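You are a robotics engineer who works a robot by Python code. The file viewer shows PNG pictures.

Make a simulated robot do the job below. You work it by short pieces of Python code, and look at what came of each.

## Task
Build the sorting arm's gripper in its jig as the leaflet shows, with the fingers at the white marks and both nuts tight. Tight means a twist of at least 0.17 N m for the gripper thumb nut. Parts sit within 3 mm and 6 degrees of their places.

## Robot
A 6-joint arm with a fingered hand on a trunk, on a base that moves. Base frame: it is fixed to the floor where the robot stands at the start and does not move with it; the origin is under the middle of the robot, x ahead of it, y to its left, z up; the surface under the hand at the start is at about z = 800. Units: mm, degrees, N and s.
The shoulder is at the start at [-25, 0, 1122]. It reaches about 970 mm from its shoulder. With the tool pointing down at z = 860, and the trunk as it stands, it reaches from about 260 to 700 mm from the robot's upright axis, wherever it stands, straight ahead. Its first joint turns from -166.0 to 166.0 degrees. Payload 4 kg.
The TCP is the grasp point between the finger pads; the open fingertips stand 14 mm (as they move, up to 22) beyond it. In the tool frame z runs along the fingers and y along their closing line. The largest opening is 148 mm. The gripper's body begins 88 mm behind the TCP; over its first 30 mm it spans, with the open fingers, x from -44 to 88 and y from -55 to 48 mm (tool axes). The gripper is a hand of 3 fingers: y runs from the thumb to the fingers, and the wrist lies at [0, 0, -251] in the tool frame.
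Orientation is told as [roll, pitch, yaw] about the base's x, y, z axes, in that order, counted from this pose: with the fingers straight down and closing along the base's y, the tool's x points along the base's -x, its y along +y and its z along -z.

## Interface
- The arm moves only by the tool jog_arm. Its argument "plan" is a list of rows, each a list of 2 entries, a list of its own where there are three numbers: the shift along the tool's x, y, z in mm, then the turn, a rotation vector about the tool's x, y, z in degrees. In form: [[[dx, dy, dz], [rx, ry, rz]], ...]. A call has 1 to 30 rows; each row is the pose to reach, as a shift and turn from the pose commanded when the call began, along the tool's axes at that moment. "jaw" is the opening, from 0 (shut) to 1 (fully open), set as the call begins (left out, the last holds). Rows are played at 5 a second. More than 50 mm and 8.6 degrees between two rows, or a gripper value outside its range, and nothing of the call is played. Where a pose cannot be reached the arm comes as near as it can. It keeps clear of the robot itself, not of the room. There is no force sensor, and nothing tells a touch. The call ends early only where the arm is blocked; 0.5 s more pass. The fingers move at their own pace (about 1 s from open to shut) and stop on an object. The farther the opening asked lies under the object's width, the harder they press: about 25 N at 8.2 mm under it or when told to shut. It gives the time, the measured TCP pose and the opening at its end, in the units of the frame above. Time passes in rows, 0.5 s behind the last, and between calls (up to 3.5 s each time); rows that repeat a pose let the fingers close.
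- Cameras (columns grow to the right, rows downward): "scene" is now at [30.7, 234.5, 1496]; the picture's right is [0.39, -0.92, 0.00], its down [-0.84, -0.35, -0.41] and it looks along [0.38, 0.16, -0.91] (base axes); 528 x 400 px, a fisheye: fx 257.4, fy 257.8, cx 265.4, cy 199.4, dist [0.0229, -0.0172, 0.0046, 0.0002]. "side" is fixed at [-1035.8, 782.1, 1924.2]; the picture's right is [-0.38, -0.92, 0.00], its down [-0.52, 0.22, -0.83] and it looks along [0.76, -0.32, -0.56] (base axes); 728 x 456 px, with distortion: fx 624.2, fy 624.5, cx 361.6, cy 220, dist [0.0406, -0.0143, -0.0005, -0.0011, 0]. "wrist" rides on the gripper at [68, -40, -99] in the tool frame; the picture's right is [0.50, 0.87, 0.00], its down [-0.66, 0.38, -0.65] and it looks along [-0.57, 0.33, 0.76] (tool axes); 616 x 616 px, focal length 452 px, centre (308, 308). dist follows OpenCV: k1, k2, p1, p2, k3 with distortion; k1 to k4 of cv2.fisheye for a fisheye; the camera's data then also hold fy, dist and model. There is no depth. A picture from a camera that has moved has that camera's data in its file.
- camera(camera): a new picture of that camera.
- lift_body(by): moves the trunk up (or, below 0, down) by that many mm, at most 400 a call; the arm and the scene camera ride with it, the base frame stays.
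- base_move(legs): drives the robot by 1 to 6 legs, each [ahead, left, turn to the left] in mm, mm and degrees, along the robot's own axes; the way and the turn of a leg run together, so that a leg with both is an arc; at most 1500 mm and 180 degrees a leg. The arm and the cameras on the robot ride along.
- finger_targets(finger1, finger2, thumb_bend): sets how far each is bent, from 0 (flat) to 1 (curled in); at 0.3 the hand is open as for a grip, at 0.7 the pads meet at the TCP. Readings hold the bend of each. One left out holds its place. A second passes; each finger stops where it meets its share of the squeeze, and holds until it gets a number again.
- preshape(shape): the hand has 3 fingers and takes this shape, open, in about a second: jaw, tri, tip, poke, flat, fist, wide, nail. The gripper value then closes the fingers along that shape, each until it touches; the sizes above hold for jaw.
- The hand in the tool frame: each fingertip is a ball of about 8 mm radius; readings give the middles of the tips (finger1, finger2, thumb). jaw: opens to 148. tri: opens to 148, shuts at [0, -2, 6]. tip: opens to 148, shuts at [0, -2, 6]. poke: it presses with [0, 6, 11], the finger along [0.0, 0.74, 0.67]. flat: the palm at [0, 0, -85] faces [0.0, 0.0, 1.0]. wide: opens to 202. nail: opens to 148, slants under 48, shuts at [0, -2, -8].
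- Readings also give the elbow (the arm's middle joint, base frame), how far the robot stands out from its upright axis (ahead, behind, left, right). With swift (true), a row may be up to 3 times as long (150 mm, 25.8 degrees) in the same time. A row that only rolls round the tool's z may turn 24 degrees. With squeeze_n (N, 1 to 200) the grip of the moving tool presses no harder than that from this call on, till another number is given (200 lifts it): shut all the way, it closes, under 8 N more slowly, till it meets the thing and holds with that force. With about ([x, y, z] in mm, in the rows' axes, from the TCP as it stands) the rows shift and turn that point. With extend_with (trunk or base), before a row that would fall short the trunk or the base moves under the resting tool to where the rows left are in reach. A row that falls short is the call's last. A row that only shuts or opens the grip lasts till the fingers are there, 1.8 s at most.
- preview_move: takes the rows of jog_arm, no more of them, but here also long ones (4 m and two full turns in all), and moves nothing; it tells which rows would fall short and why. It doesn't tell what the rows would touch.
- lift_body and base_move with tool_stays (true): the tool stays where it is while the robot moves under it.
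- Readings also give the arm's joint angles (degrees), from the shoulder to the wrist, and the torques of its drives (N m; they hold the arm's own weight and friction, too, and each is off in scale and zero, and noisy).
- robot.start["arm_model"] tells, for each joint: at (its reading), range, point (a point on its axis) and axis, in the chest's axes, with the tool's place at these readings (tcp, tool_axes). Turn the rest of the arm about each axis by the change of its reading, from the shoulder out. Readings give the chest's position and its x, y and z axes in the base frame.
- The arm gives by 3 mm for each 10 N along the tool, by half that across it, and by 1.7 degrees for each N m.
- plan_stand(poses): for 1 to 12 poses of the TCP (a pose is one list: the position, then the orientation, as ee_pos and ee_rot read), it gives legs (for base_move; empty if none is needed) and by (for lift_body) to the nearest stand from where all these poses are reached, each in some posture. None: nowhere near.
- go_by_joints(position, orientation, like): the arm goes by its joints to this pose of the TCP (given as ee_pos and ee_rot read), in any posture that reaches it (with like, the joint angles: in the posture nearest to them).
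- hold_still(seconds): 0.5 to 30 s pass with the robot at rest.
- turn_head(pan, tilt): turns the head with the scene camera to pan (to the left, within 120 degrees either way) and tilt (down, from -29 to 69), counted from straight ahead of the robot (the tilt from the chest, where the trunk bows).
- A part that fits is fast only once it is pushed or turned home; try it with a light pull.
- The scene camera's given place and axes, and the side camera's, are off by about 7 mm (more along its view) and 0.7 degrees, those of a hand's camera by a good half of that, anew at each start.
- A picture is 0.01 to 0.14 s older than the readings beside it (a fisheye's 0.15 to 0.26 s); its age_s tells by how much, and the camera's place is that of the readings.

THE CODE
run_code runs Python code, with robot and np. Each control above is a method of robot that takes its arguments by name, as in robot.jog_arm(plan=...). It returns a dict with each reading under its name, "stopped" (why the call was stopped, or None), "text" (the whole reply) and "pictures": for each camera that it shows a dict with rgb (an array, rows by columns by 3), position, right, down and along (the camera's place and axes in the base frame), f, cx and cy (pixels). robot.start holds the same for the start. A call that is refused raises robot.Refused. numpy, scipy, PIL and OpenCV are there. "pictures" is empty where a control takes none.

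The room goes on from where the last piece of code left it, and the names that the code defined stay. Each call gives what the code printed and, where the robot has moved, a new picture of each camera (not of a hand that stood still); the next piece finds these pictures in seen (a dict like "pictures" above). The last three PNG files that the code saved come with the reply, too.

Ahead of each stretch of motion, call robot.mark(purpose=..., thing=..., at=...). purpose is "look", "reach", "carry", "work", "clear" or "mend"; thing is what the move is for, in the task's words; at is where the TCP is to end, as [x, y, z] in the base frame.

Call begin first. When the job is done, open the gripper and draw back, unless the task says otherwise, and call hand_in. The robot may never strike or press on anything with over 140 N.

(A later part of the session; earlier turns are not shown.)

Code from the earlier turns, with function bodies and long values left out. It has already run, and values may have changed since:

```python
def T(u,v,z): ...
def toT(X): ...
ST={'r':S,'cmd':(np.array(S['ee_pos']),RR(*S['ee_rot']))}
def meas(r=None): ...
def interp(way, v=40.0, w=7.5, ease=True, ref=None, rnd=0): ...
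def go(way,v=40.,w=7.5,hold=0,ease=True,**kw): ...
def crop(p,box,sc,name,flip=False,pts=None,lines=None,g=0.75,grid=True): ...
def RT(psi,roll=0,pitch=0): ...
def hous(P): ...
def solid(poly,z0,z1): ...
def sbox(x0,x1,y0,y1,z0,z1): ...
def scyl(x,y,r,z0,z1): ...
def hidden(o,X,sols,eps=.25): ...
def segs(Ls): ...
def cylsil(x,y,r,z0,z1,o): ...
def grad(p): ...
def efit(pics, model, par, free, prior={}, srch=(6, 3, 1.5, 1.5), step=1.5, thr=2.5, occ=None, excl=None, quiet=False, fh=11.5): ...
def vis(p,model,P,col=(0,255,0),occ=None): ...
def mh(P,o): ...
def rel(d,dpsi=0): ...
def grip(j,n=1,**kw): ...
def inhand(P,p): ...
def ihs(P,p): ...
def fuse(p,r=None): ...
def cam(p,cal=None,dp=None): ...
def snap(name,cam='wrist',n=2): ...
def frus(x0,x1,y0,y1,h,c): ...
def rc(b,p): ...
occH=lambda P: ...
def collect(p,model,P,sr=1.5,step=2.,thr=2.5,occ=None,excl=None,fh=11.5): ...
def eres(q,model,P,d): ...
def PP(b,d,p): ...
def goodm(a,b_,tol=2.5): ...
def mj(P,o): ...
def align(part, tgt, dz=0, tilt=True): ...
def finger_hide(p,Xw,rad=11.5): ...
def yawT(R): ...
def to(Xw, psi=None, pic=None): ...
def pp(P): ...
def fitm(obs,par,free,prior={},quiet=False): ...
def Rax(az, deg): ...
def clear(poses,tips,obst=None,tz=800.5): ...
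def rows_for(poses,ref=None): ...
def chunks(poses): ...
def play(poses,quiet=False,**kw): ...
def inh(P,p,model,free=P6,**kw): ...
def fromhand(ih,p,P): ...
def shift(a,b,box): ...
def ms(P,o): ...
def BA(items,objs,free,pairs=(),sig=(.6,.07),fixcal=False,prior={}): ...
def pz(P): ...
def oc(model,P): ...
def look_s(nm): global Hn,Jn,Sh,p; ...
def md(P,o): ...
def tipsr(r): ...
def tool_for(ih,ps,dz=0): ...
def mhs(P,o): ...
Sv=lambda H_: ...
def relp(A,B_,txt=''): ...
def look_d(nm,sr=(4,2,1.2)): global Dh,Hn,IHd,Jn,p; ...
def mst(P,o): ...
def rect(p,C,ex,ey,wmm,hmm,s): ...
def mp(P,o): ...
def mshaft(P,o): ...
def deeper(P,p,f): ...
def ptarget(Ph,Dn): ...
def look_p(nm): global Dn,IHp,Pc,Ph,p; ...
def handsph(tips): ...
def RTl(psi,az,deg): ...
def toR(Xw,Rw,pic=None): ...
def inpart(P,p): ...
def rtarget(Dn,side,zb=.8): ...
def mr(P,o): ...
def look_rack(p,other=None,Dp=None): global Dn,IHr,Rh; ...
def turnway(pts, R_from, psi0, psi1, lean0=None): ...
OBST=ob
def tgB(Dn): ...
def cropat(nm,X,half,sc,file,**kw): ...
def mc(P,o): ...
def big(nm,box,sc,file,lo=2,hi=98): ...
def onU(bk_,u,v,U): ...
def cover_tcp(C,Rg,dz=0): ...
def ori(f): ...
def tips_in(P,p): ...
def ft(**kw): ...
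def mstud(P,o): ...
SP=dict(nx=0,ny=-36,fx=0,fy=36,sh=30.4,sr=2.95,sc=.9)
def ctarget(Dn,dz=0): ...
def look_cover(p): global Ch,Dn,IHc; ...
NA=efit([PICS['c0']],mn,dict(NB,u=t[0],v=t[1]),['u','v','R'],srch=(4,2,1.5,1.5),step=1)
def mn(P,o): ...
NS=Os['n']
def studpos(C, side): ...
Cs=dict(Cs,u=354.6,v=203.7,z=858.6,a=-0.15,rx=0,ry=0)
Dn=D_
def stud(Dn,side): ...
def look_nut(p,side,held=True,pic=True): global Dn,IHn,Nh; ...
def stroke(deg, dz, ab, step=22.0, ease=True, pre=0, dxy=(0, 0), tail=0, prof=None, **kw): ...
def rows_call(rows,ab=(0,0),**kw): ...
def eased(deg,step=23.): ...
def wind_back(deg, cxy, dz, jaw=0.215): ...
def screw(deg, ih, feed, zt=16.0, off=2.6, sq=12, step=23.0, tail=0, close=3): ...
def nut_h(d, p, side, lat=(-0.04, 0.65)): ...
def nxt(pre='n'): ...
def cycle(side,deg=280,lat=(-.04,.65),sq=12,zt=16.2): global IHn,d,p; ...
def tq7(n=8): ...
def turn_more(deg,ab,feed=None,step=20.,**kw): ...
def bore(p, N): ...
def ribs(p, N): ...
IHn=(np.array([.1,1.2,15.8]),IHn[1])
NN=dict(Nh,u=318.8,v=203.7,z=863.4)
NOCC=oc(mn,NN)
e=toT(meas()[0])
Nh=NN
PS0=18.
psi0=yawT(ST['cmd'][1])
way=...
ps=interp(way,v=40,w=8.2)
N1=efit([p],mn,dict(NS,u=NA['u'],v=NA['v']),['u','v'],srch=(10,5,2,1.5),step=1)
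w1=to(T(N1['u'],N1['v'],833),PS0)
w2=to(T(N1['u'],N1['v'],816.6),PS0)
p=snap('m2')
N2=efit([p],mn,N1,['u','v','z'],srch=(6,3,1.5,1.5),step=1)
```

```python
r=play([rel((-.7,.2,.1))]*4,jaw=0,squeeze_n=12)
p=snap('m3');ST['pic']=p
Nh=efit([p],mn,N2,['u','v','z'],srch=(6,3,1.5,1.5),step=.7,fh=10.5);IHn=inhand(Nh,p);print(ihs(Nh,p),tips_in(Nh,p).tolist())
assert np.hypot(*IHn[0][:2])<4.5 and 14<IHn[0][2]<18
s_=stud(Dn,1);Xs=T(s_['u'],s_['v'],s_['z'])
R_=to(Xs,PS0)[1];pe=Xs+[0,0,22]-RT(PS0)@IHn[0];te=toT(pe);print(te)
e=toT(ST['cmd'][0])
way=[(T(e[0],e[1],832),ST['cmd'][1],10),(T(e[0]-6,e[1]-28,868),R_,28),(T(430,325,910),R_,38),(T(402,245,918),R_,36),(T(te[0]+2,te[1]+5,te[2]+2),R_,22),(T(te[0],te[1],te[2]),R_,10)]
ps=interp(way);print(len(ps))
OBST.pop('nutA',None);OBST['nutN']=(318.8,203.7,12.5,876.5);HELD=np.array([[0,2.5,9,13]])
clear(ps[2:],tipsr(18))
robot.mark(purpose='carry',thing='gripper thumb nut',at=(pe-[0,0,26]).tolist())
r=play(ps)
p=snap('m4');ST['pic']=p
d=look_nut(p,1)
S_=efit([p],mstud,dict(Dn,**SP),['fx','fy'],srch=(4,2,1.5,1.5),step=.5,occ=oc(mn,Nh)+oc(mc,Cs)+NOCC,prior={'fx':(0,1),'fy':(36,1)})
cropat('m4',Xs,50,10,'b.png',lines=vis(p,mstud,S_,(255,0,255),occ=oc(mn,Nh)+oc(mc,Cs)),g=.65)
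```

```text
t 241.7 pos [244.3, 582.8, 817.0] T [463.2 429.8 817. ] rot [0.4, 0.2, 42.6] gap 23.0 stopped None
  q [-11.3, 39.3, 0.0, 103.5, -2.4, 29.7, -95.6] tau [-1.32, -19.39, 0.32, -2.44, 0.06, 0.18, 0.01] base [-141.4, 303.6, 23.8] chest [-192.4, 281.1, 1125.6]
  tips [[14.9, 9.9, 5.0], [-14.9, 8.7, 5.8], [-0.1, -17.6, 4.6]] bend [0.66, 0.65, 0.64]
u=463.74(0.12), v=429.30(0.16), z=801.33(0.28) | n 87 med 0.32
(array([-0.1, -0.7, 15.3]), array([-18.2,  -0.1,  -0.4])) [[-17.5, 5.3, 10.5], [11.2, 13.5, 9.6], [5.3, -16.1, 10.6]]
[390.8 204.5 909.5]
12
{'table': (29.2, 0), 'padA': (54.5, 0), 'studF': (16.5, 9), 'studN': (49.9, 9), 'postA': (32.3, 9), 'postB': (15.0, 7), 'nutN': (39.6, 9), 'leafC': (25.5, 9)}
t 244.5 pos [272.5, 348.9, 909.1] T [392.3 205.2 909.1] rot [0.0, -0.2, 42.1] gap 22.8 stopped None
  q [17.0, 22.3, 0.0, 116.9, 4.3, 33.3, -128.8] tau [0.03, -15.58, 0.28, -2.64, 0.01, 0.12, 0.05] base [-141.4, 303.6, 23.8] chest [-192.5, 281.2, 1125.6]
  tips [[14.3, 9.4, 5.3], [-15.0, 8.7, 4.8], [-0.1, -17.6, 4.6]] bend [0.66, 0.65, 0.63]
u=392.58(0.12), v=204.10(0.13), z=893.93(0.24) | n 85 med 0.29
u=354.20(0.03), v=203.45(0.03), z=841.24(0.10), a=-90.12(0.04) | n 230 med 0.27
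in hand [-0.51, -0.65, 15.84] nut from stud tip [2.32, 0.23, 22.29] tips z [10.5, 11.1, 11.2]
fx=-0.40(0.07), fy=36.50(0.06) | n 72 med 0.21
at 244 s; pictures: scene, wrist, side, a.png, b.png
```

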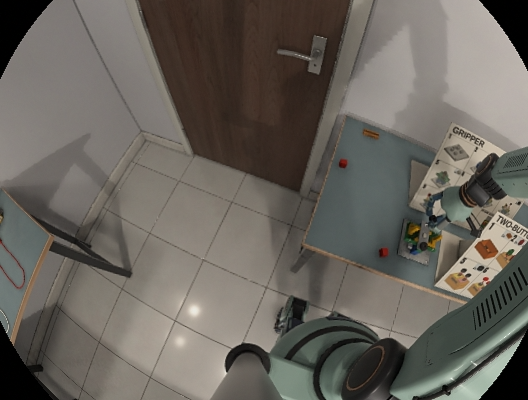

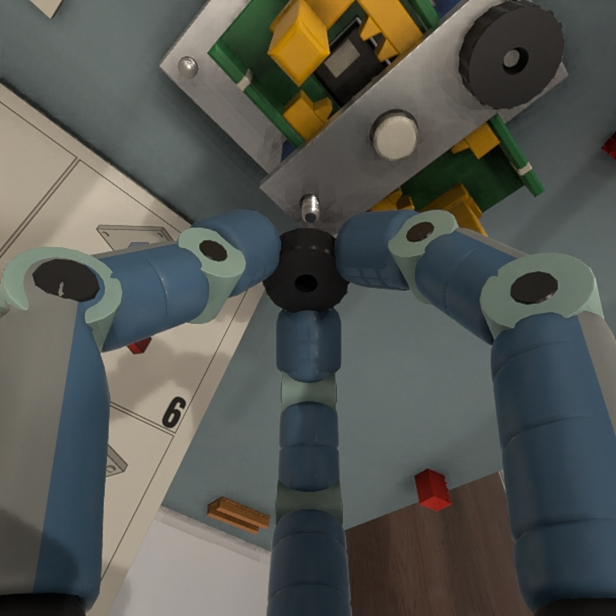

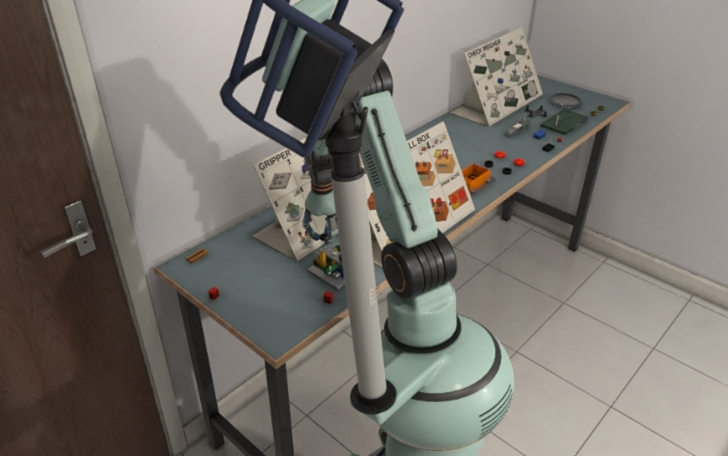

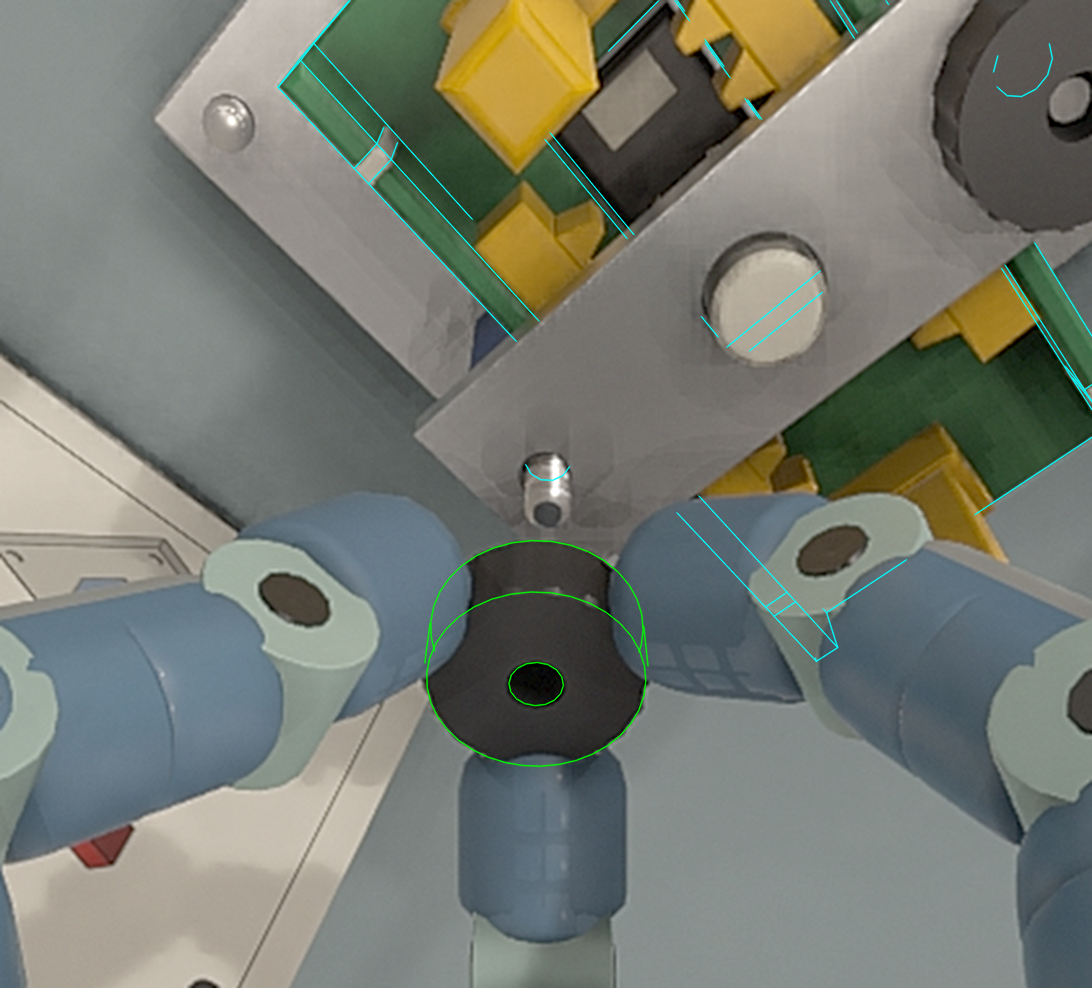

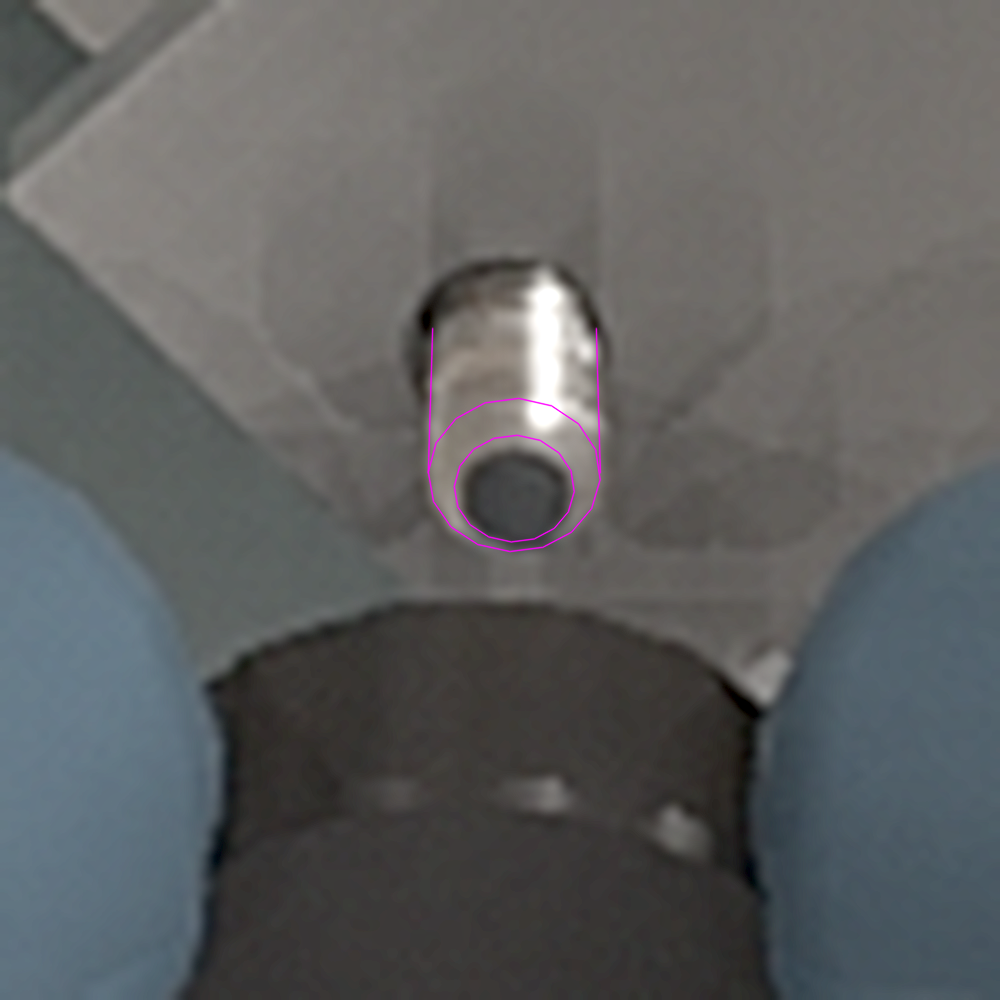

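```python
SP.update(fx=-.3,fy=36.2,nx=-.2)
s_=stud(Dn,1);d=np.array([Nh[k]-s_[k] for k in 'uvz'])
go([rel((-d[0],-d[1],10-d[2])),rel((-d[0],-d[1],2.2-d[2]))],v=8)
p=snap('m5');ST['pic']=p
d=look_nut(p,1,pic=False)
```

```text
t 245.7 pos [269.7, 346.0, 889.1] T [388.5 203.7 889.1] rot [-0.1, -0.2, 42.1] gap 22.8 stopped None
  q [17.0, 24.5, 0.0, 117.9, 4.6, 30.1, -129.2] tau [0.23, -15.93, 0.14, -2.3, 0.1, 0.13, -0.03] base [-141.4, 303.6, 23.8] chest [-192.4, 281.1, 1125.7]
  tips [[14.3, 9.4, 5.3], [-16.1, 7.9, 5.0], [-0.1, -17.6, 4.6]] bend [0.66, 0.65, 0.63]
u=388.61(0.14), v=203.26(0.16), z=872.95(0.28) | n 84 med 0.28
u=354.03(0.02), v=203.58(0.03), z=840.98(0.08), a=-90.18(0.03) | n 243 med 0.27
in hand [-0.55, -0.78, 15.89] nut from stud tip [-1.63, -0.51, 1.56] tips z [10.5, 10.9, 11.3]
at 246 s; pictures: scene, wrist, side
```

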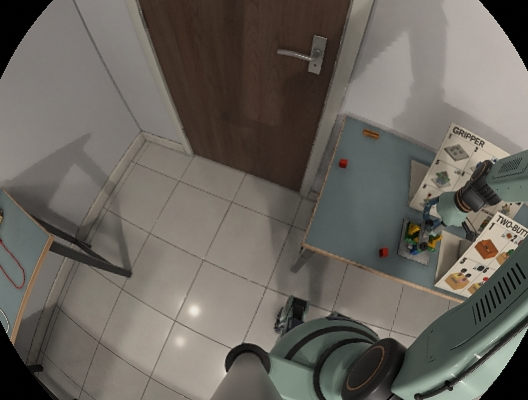

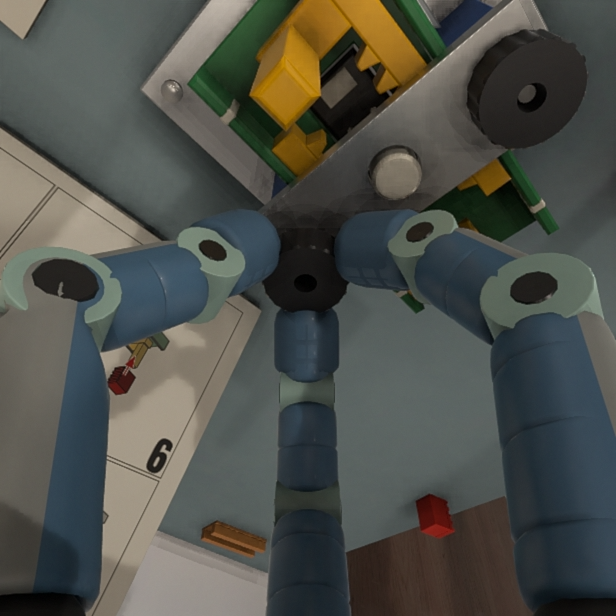

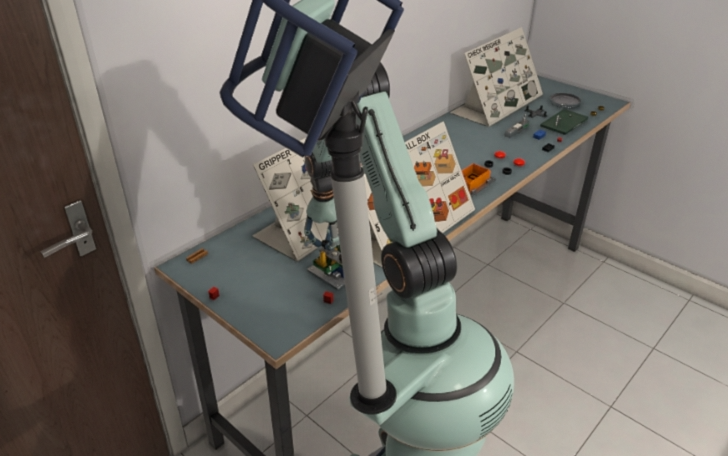

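```python
go([rel((-d[0]*.8,-d[1]*.8,0)),rel((-d[0]*.8,-d[1]*.8,-d[2]-.3))],v=2,ease=False)
p=snap('m6');ST['pic']=p
d=look_nut(p,1,pic=False)
```

```text
t 246.4 pos [270.6, 347.4, 887.5] T [389.9 204.6 887.5] rot [-0.1, -0.2, 42.1] gap 22.8 stopped None
  q [16.9, 24.8, 0.0, 117.6, 4.5, 30.0, -129.1] tau [0.29, -16.55, 0.42, -2.36, 0.1, 0.17, 0.0] base [-141.4, 303.6, 23.8] chest [-192.4, 281.1, 1125.6]
  tips [[14.3, 9.4, 5.3], [-16.1, 7.9, 5.0], [-0.1, -17.6, 4.6]] bend [0.66, 0.65, 0.63]
u=390.66(0.13), v=203.88(0.15), z=871.83(0.26) | n 80 med 0.27
u=354.76(0.02), v=203.56(0.02), z=841.30(0.09), a=-90.13(0.04) | n 225 med 0.24
in hand [-0.61, -0.76, 16.0] nut from stud tip [-0.3, 0.11, 0.13] tips z [10.6, 11.0, 11.4]
at 246 s; pictures: scene, wrist, side
```

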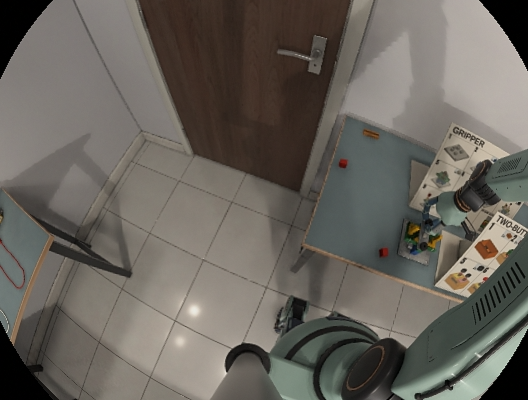

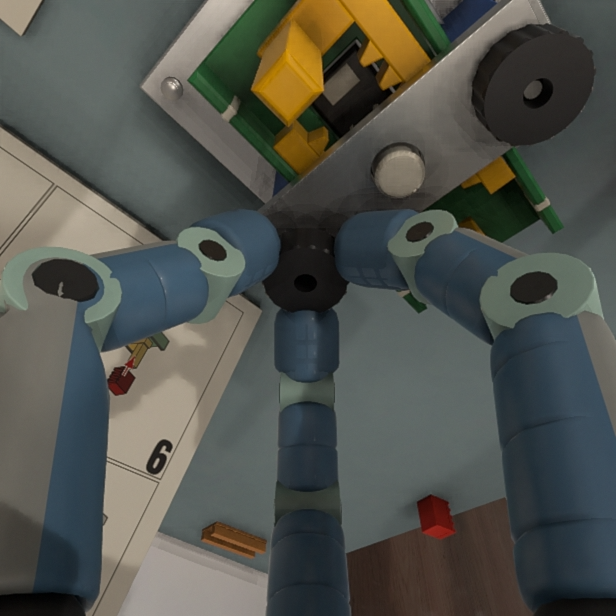

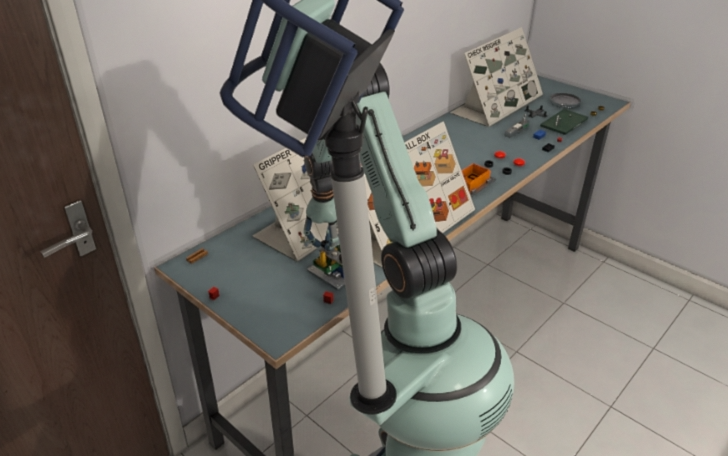

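```python
go([rel((.2,0,-5.2))],v=2.2,ease=False)
p=snap('m7');ST['pic']=p
d=look_nut(p,1,pic=False);print(ribs(p,Nh))
```

```text
t 247.4 pos [270.7, 346.9, 882.3] T [389.8 204.1 882.3] rot [-0.1, -0.2, 42.1] gap 22.4 stopped None
  q [16.8, 25.5, 0.0, 117.6, 4.6, 29.4, -129.1] tau [0.72, -14.75, 0.24, -1.85, 0.15, 0.1, -0.03] base [-141.5, 303.6, 23.8] chest [-192.7, 281.0, 1125.7]
  tips [[13.9, 7.6, 4.7], [-15.3, 8.5, 5.4], [-0.1, -17.6, 4.6]] bend [0.66, 0.65, 0.63]
u=390.16(0.17), v=203.52(0.18), z=867.31(0.29) | n 78 med 0.27
u=353.91(0.02), v=203.33(0.02), z=841.23(0.08), a=-89.94(0.03) | n 230 med 0.19
in hand [-0.21, -1.05, 15.42] nut from stud tip [0.05, -0.14, -4.32] tips z [10.7, 10.1, 10.8]
ribs: table 19.2, hand 1.5 (amp 0.12)
at 247 s; pictures: scene, wrist, side
```

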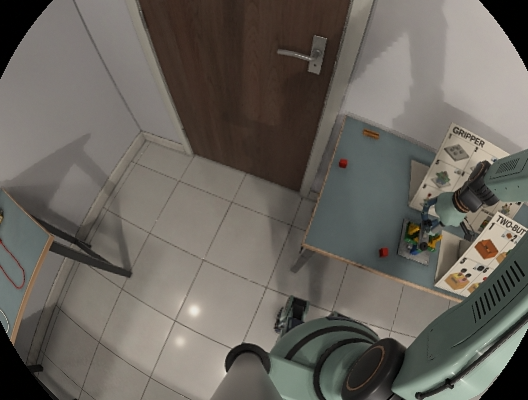

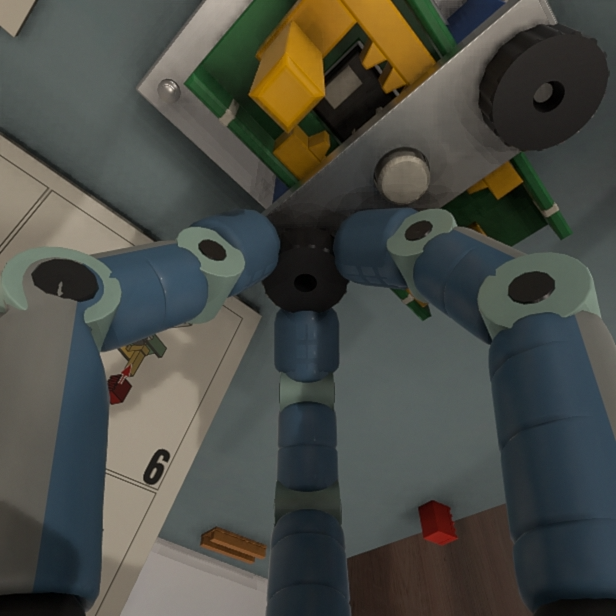

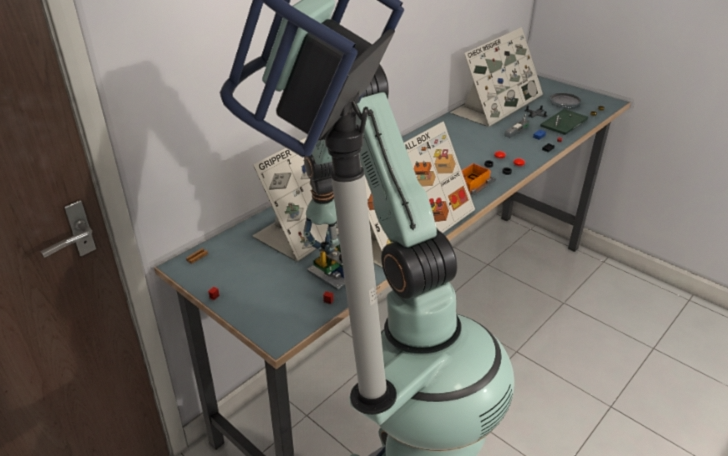

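```python
robot.mark(purpose='work',thing='gripper thumb nut',at=(meas()[0]-[0,0,3]).tolist())
CNT=[7]
r=turn_more(262,IHn[0],feed=.5,step=23)
p=nxt('m');d=look_nut(p,1,pic=False);print(ribs(p,Nh))
if not r['stopped']:
    r=wind_back(262,IHn[0][:2],-1.4)
    p=nxt('m');d=look_nut(p,1,held=False);print('depth %.2f'%nut_h(d,p,1,(0,0)),ribs(p,Nh))
```

```text
t 250.4 pos [270.7, 345.2, 881.9] T [389.1 202.5 881.9] rot [-0.1, 0.1, 140.3] gap 21.9 stopped None
  q [17.1, 25.4, 0.0, 117.7, 4.8, 29.3, 132.2] tau [0.5, -15.73, 0.25, -1.47, -0.06, 0.49, -0.01] base [-141.4, 303.7, 23.8] chest [-192.2, 281.3, 1125.7]
  tips [[15.0, 7.6, 5.0], [-15.3, 8.5, 5.4], [0.6, -18.9, 5.2]] bend [0.66, 0.65, 0.64]
u=390.38(0.16), v=203.12(0.13), z=867.12(0.29) | n 87 med 0.28
u=354.82(0.13), v=203.12(0.04), z=842.28(0.19), a=-90.10(0.10) | n 133 med 0.35
in hand [0.07, -1.34, 15.69] nut from stud tip [-0.65, -0.23, -5.57] tips z [10.7, 10.2, 10.5]
ribs: table 19.5, hand 3.6 (amp 0.10)
t 253.8 pos [271.9, 345.7, 883.2] T [390.4 202.5 883.2] rot [0.1, -0.3, 42.5] gap 32.1 stopped None
  q [17.1, 25.5, 0.0, 117.4, 5.1, 29.5, -130.2] tau [0.4, -16.67, 0.28, -2.44, 0.04, 0.16, 0.06] base [-141.4, 303.6, 23.8] chest [-192.4, 281.1, 1125.7]
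  tips [[21.3, 11.2, 5.8], [-21.1, 11.2, 6.2], [0.2, -23.3, 6.0]] bend [0.62, 0.62, 0.61]
u=390.37(0.09), v=203.50(0.10), z=866.89(0.18) | n 161 med 0.27
u=353.99(0.03), v=203.14(0.03), z=842.16(0.17), a=-89.90(0.05) | n 228 med 0.38
in hand [0.04, 0.44, 16.51] nut from stud tip [0.18, -0.01, -5.67] tips z [10.6, 10.4, 10.5]
depth -5.51 ribs: table 19.8, hand 1.7 (amp 0.12)
at 254 s; pictures: scene, wrist, side, a.png
```

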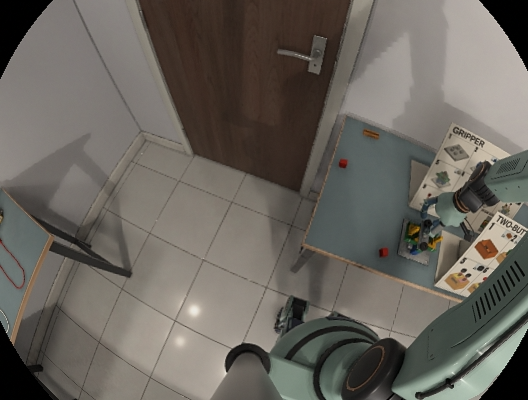

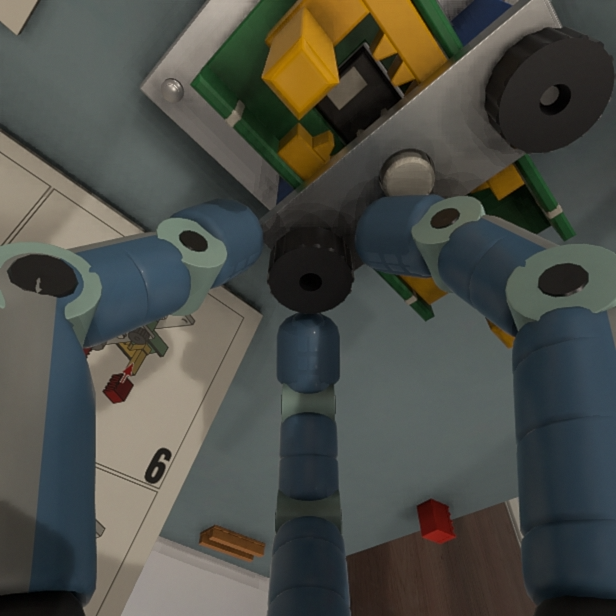

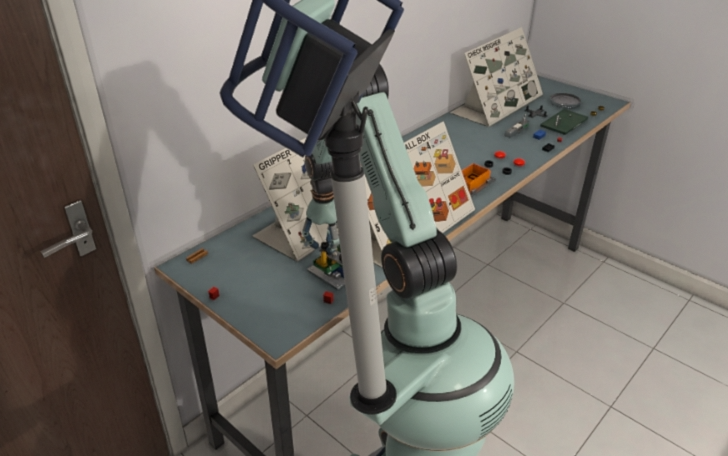

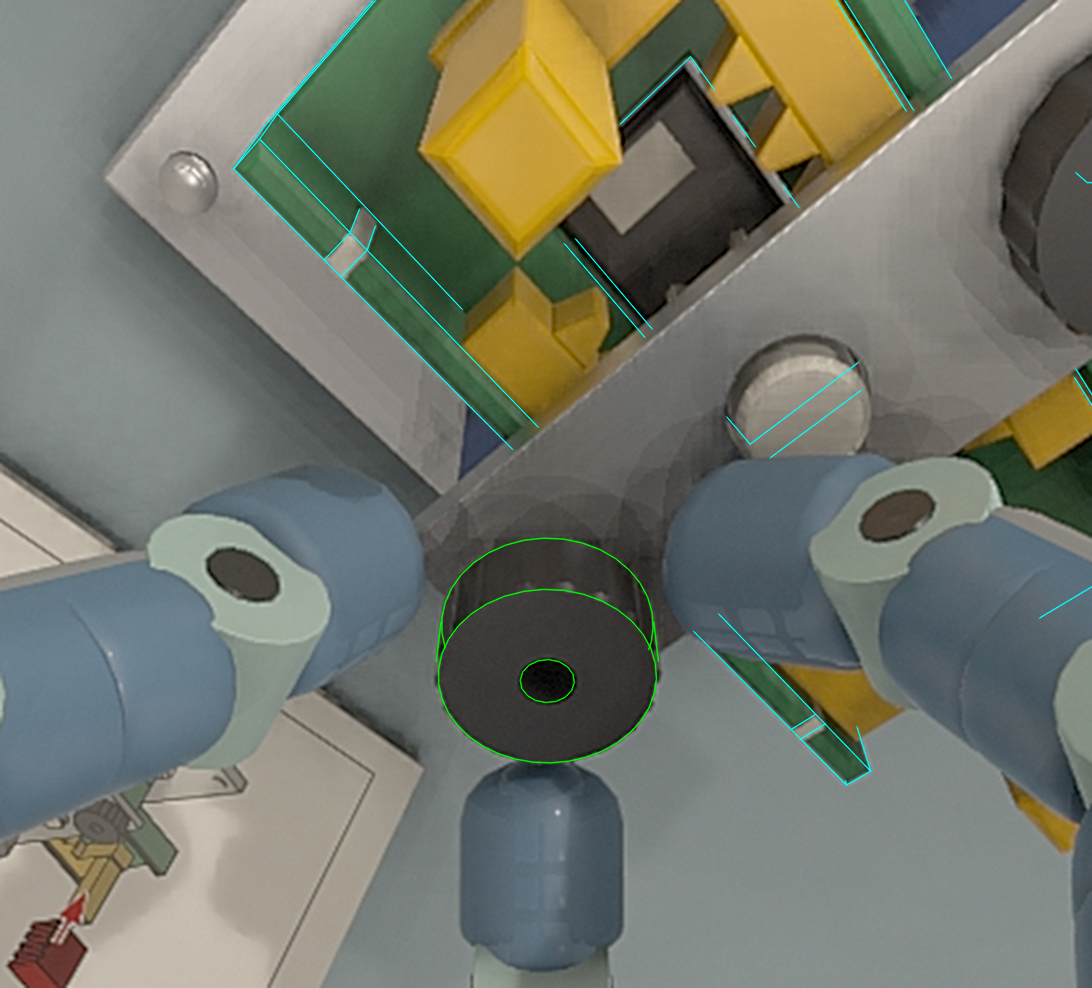

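```python
def cycle(side,deg,lat=(0,0),sq=12,zt=16.4,off=.6):
    global IHn,p,d
    r=screw(deg,IHn[0],deg/360.*.8,sq=sq,zt=zt,off=off);tq=r['joint torques'][6]
    p=nxt('m');IHn=(np.array([.1,off,15.6]),IHn[1]);d=look_nut(p,side,pic=False);print(bore(p,Nh),ribs(p,Nh))
    if r['stopped'] or tq>.13: print('torque',tq);return False
    if np.hypot(*IHn[0][:2])>3.6: print('off centre');return False
    r=wind_back(deg,IHn[0][:2],-.5)
    p=nxt('m');d=look_nut(p,side,held=False,pic=False);print('depth %.2f'%nut_h(d,p,side,lat),bore(p,Nh),ribs(p,Nh))
    return not r['stopped'] and np.hypot(*IHn[0][:2])<3
for i in range(3):
    if not cycle(1,262): break
crop(cam(p),(240,170,390,330),6.5,'c.png',g=.5)
```

```text
t 258.1 pos [272.5, 347.4, 881.3] T [391.7 203.8 881.3] rot [-0.3, 0.1, 140.2] gap 21.3 stopped None
  q [16.9, 25.7, 0.0, 117.4, 4.8, 29.4, 132.5] tau [0.64, -16.71, 0.19, -2.53, 0.19, 0.16, 0.09] base [-141.4, 303.6, 23.8] chest [-192.4, 281.1, 1125.7]
  tips [[14.4, 9.5, 5.2], [-15.6, 8.3, 5.8], [-0.1, -18.2, 5.2]] bend [0.66, 0.65, 0.64]
u=390.94(0.19), v=204.60(0.12), z=866.21(0.34) | n 96 med 0.32
u=354.91(0.10), v=204.27(0.03), z=841.70(0.16), a=-89.50(0.07) | n 131 med 0.17
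in hand [-0.47, -0.34, 15.48] nut from stud tip [-0.16, -0.29, -5.89] tips z [10.2, 9.6, 10.3]
(-0.1, 3.16, 2.34) ribs: table 18.1, hand 2.3 (amp 0.08)
t 261.6 pos [271.2, 349.0, 882.0] T [391.2 205.8 882. ] rot [-0.1, -0.4, 42.3] gap 31.2 stopped None
  q [16.9, 25.4, 0.0, 117.6, 4.9, 29.2, -129.6] tau [0.05, -16.43, 0.38, -2.55, 0.12, 0.23, 0.09] base [-141.4, 303.6, 23.8] chest [-192.4, 281.1, 1125.6]
  tips [[21.3, 12.1, 6.3], [-21.1, 11.3, 5.5], [-0.1, -24.3, 5.9]] bend [0.61, 0.61, 0.62]
u=391.29(0.10), v=204.92(0.09), z=865.17(0.19) | n 164 med 0.24
u=354.99(0.02), v=204.13(0.02), z=840.66(0.10), a=-89.17(0.04) | n 229 med 0.28
in hand [-0.34, -0.14, 17.16] nut from stud tip [0.11, -0.03, -5.89] tips z [10.7, 11.8, 11.3]
depth -5.81 (4.13, 3.36, -0.7) ribs: table 18.1, hand 0.2 (amp 0.14)
t 265.6 pos [271.7, 348.7, 882.3] T [391.5 205.3 882.3] rot [0.0, 0.3, 140.4] gap 19.7 stopped None
  q [16.6, 25.7, 0.0, 117.3, 4.3, 29.4, 133.1] tau [-1.37, -16.65, 0.32, -3.47, 0.22, -0.06, 0.05] base [-141.4, 303.6, 23.8] chest [-192.5, 281.0, 1125.6]
  tips [[16.0, 8.3, 5.9], [-15.6, 9.1, 5.0], [-0.3, -17.5, 6.6]] bend [0.65, 0.65, 0.65]
u=391.41(0.17), v=204.86(0.13), z=866.43(0.32) | n 89 med 0.28
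u=355.43(0.08), v=204.41(0.04), z=842.98(0.12), a=-89.47(0.07) | n 174 med 0.29
in hand [0.49, 0.33, 15.54] nut from stud tip [-0.22, -0.18, -6.95] tips z [9.7, 10.5, 8.9]
(5.92, 3.22, -2.16) ribs: table 17.2, hand 1.2 (amp 0.14)
t 269.1 pos [272.2, 348.2, 882.1] T [391.7 204.7 882.1] rot [-0.3, -0.6, 42.6] gap 31.2 stopped None
  q [16.8, 25.6, 0.0, 117.6, 4.6, 28.8, -129.5] tau [-0.26, -16.85, 0.36, -2.28, 0.01, 0.15, 0.04] base [-141.4, 303.6, 23.8] chest [-192.4, 281.2, 1125.6]
  tips [[21.8, 12.4, 5.7], [-20.1, 11.9, 5.7], [0.0, -23.8, 6.1]] bend [0.61, 0.61, 0.62]
u=391.09(0.10), v=204.69(0.10), z=865.47(0.19) | n 165 med 0.25
u=354.86(0.03), v=204.00(0.03), z=841.59(0.13), a=-89.20(0.04) | n 229 med 0.27
in hand [0.59, 0.26, 15.99] nut from stud tip [0.04, -0.12, -6.51] tips z [10.0, 10.4, 10.0]
depth -6.59 (5.84, 3.4, -1.98) ribs: table 18.7, hand 0.5 (amp 0.13)
t 273.0 pos [272.3, 347.5, 881.4] T [391.5 204.  881.4] rot [-0.1, 0.0, 140.2] gap 19.1 stopped None
  q [16.8, 25.8, 0.0, 117.2, 4.7, 29.5, 132.7] tau [-0.19, -16.27, 0.27, -2.26, 0.06, 0.24, 0.01] base [-141.4, 303.6, 23.8] chest [-192.3, 281.1, 1125.7]
  tips [[15.3, 9.0, 6.4], [-16.4, 9.2, 5.1], [-0.1, -16.5, 5.9]] bend [0.65, 0.65, 0.65]
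u=390.84(0.19), v=204.51(0.12), z=864.99(0.34) | n 89 med 0.28
u=354.77(0.11), v=204.18(0.04), z=841.81(0.19), a=-89.64(0.09) | n 129 med 0.24
in hand [-0.25, 0.87, 16.04] nut from stud tip [-0.13, -0.2, -7.22] tips z [9.6, 10.9, 10.2]
(-0.1, 3.18, 2.36) ribs: table 15.9, hand 0.0 (amp 0.14)
t 276.5 pos [270.8, 349.4, 881.5] T [391.  206.3 881.5] rot [0.0, -0.4, 42.6] gap 32.3 stopped None
  q [16.8, 25.6, 0.0, 117.5, 5.1, 29.3, -130.0] tau [-0.13, -16.91, 0.4, -2.2, 0.0, 0.17, 0.06] base [-141.4, 303.6, 23.8] chest [-192.4, 281.1, 1125.6]
  tips [[19.5, 11.6, 6.0], [-21.8, 12.2, 6.7], [0.1, -24.4, 6.0]] bend [0.62, 0.61, 0.61]
u=390.17(0.09), v=205.34(0.09), z=863.83(0.18) | n 162 med 0.25
u=353.85(0.03), v=204.53(0.03), z=840.82(0.12), a=-89.18(0.04) | n 244 med 0.28
in hand [1.3, -0.29, 17.82] nut from stud tip [0.13, -0.01, -7.38] tips z [11.7, 11.3, 11.8]
depth -7.27 (4.88, 3.42, -1.12) ribs: table 16.3, hand 18.1 (amp 0.13)
at 276 s; pictures: scene, wrist, side, c.png
```

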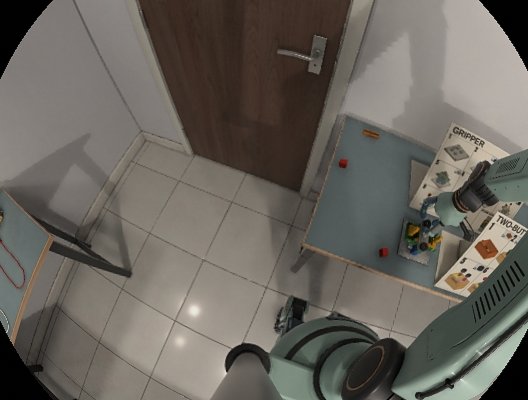

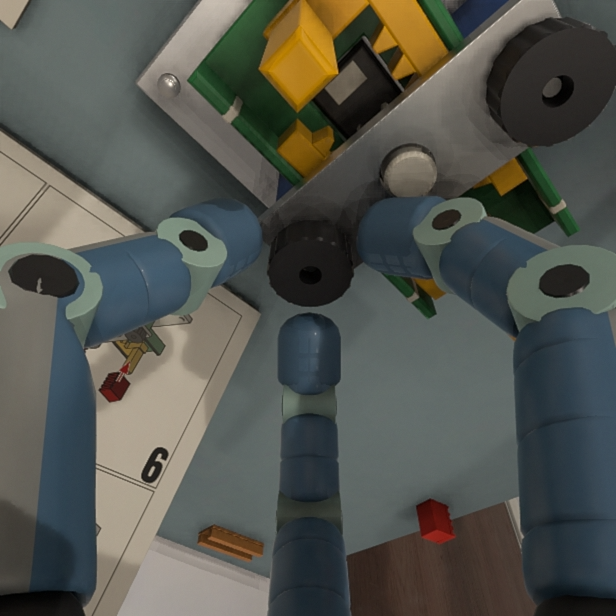

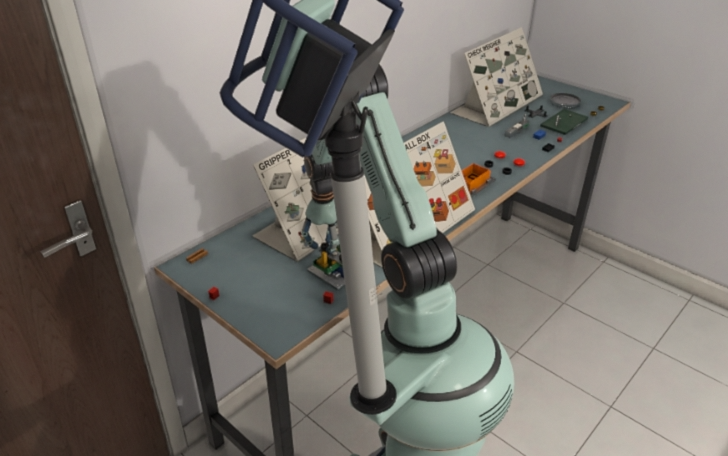

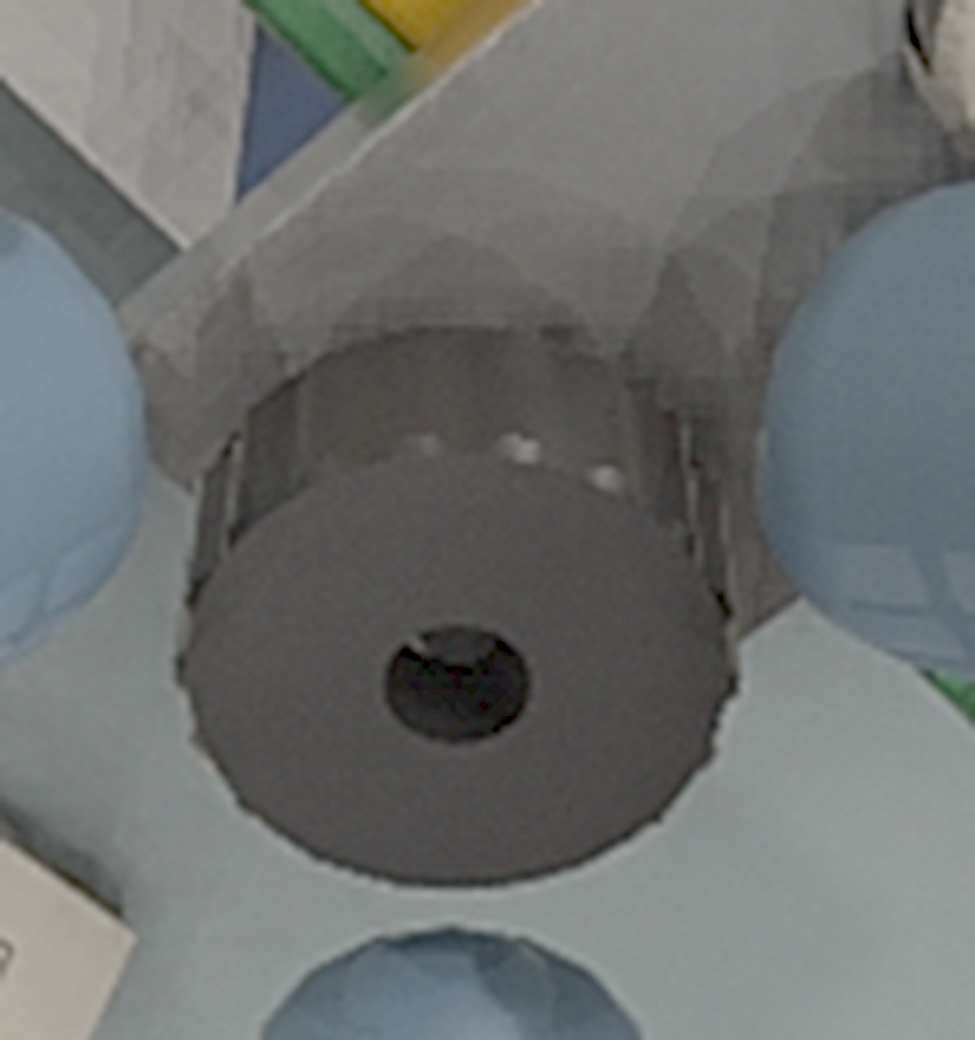

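```python
ok=cycle(1,262,zt=16.2)
if ok:
    r=screw(95,IHn[0],.15,sq=25,zt=16.2,off=1.0,step=16)
    p=nxt('m');IHn=(np.array([.1,1.,15.6]),IHn[1]);d=look_nut(p,1,pic=False);print(bore(p,Nh),ribs(p,Nh))
crop(cam(p),(250,210,380,330),8,'c.png',g=.5)
```

```text
t 280.2 pos [269.8, 347.6, 878.3] T [389.3 205.1 878.3] rot [0.0, 0.2, 140.4] gap 20.4 stopped None
  q [16.8, 25.8, 0.0, 117.6, 4.3, 28.9, 133.0] tau [0.08, -16.77, 0.26, -1.99, 0.04, 0.33, -0.01] base [-141.4, 303.6, 23.8] chest [-192.3, 281.1, 1125.7]
  tips [[15.2, 8.4, 5.0], [-16.1, 9.1, 5.7], [0.1, -17.9, 5.8]] bend [0.65, 0.65, 0.65]
u=389.83(0.17), v=204.68(0.14), z=863.90(0.32) | n 89 med 0.27
u=353.90(0.12), v=204.45(0.04), z=841.57(0.18), a=-89.51(0.07) | n 133 med 0.26
in hand [-0.08, 0.0, 15.39] nut from stud tip [-0.27, -0.38, -8.07] tips z [10.5, 9.6, 9.6]
(4.02, 3.26, -0.7) ribs: table 16.7, hand 0.7 (amp 0.15)
t 284.2 pos [269.5, 347.8, 880.2] T [389.1 205.4 880.2] rot [0.0, -0.3, 42.7] gap 30.7 stopped None
  q [16.9, 25.7, 0.0, 117.6, 5.1, 29.1, -130.1] tau [0.52, -16.16, 0.11, -2.47, 0.14, 0.19, 0.08] base [-141.4, 303.6, 23.8] chest [-192.4, 281.2, 1125.6]
  tips [[19.7, 11.9, 6.7], [-20.7, 12.2, 5.7], [-0.4, -24.0, 6.2]] bend [0.62, 0.61, 0.62]
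u=389.83(0.09), v=204.63(0.09), z=863.59(0.18) | n 158 med 0.24
u=353.55(0.02), v=203.82(0.03), z=841.22(0.12), a=-89.16(0.04) | n 240 med 0.27
in hand [0.18, -0.18, 16.78] nut from stud tip [0.08, -0.02, -8.03] tips z [10.0, 11.2, 10.6]
depth -7.97 (4.41, 3.48, -0.78) ribs: table 16.6, hand 18.4 (amp 0.10)
t 287.2 pos [271.2, 345.9, 881.2] T [389.9 203.  881.2] rot [0.3, -0.4, -52.6] gap 19.9 stopped None
  q [16.9, 25.7, 0.0, 117.8, 4.3, 28.8, -34.1] tau [0.64, -16.57, 0.15, -2.1, 0.12, 0.43, -0.01] base [-141.4, 303.6, 23.8] chest [-192.3, 281.2, 1125.7]
  tips [[13.9, 7.8, 4.5], [-15.1, 9.1, 4.7], [-0.7, -17.2, 6.0]] bend [0.66, 0.65, 0.65]
u=389.62(0.13), v=202.87(0.14), z=865.48(0.25) | n 79 med 0.25
u=353.84(0.02), v=202.96(0.04), z=842.56(0.10), a=-89.96(0.04) | n 180 med 0.29
in hand [-0.3, -0.01, 14.88] nut from stud tip [-0.42, -0.42, -7.48] tips z [10.3, 10.3, 8.8]
(3.92, 3.34, -0.64) ribs: table 3.6, hand 0.7 (amp 0.12)
at 287 s; pictures: scene, wrist, side, c.png
```

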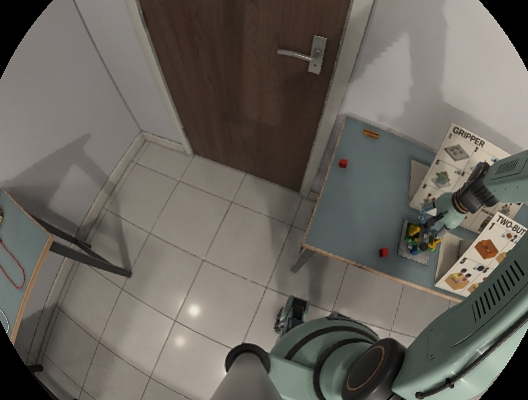

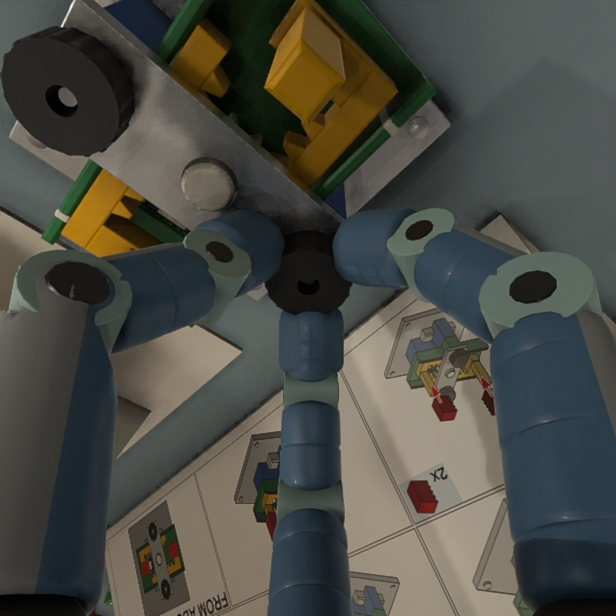

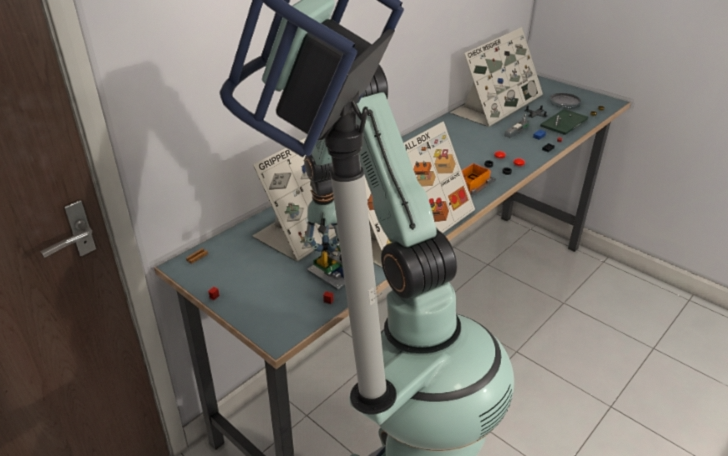

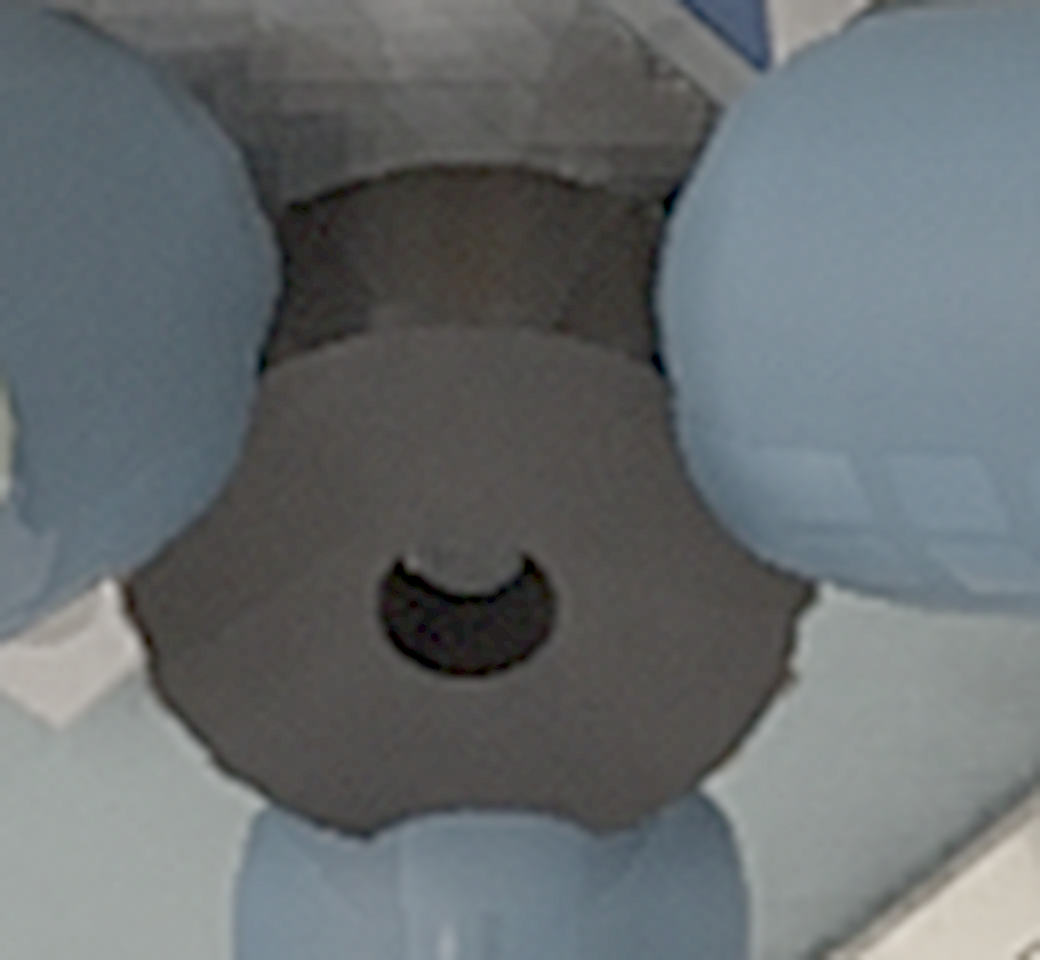

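```python
r=turn_more(70,IHn[0],feed=0,step=14)
p=nxt('m');d=look_nut(p,1,pic=False);print(bore(p,Nh),ribs(p,Nh))
```

```text
t 288.8 pos [269.5, 346.0, 880.1] T [388.4 203.8 880.1] rot [0.2, 0.0, -123.0] gap 20.0 stopped None
  q [16.8, 25.6, 0.0, 117.9, 4.5, 28.9, 36.1] tau [0.69, -15.56, 0.17, -0.73, 0.11, 0.7, 0.13] base [-141.4, 303.6, 23.8] chest [-192.1, 281.2, 1125.7]
  tips [[13.9, 7.8, 4.5], [-13.6, 8.6, 5.2], [0.2, -17.1, 5.0]] bend [0.66, 0.65, 0.65]
u=388.78(0.11), v=203.89(0.20), z=865.47(0.29) | n 80 med 0.36
u=353.07(0.06), v=203.84(0.02), z=842.34(0.15), a=-89.64(0.04) | n 278 med 0.28
in hand [-0.31, 0.31, 14.71] nut from stud tip [-0.49, -0.47, -7.27] tips z [10.2, 9.5, 9.7]
(3.75, 3.36, -0.46) ribs: table 13.4, hand 0.8 (amp 0.08)
at 289 s; pictures: scene, wrist, side
```

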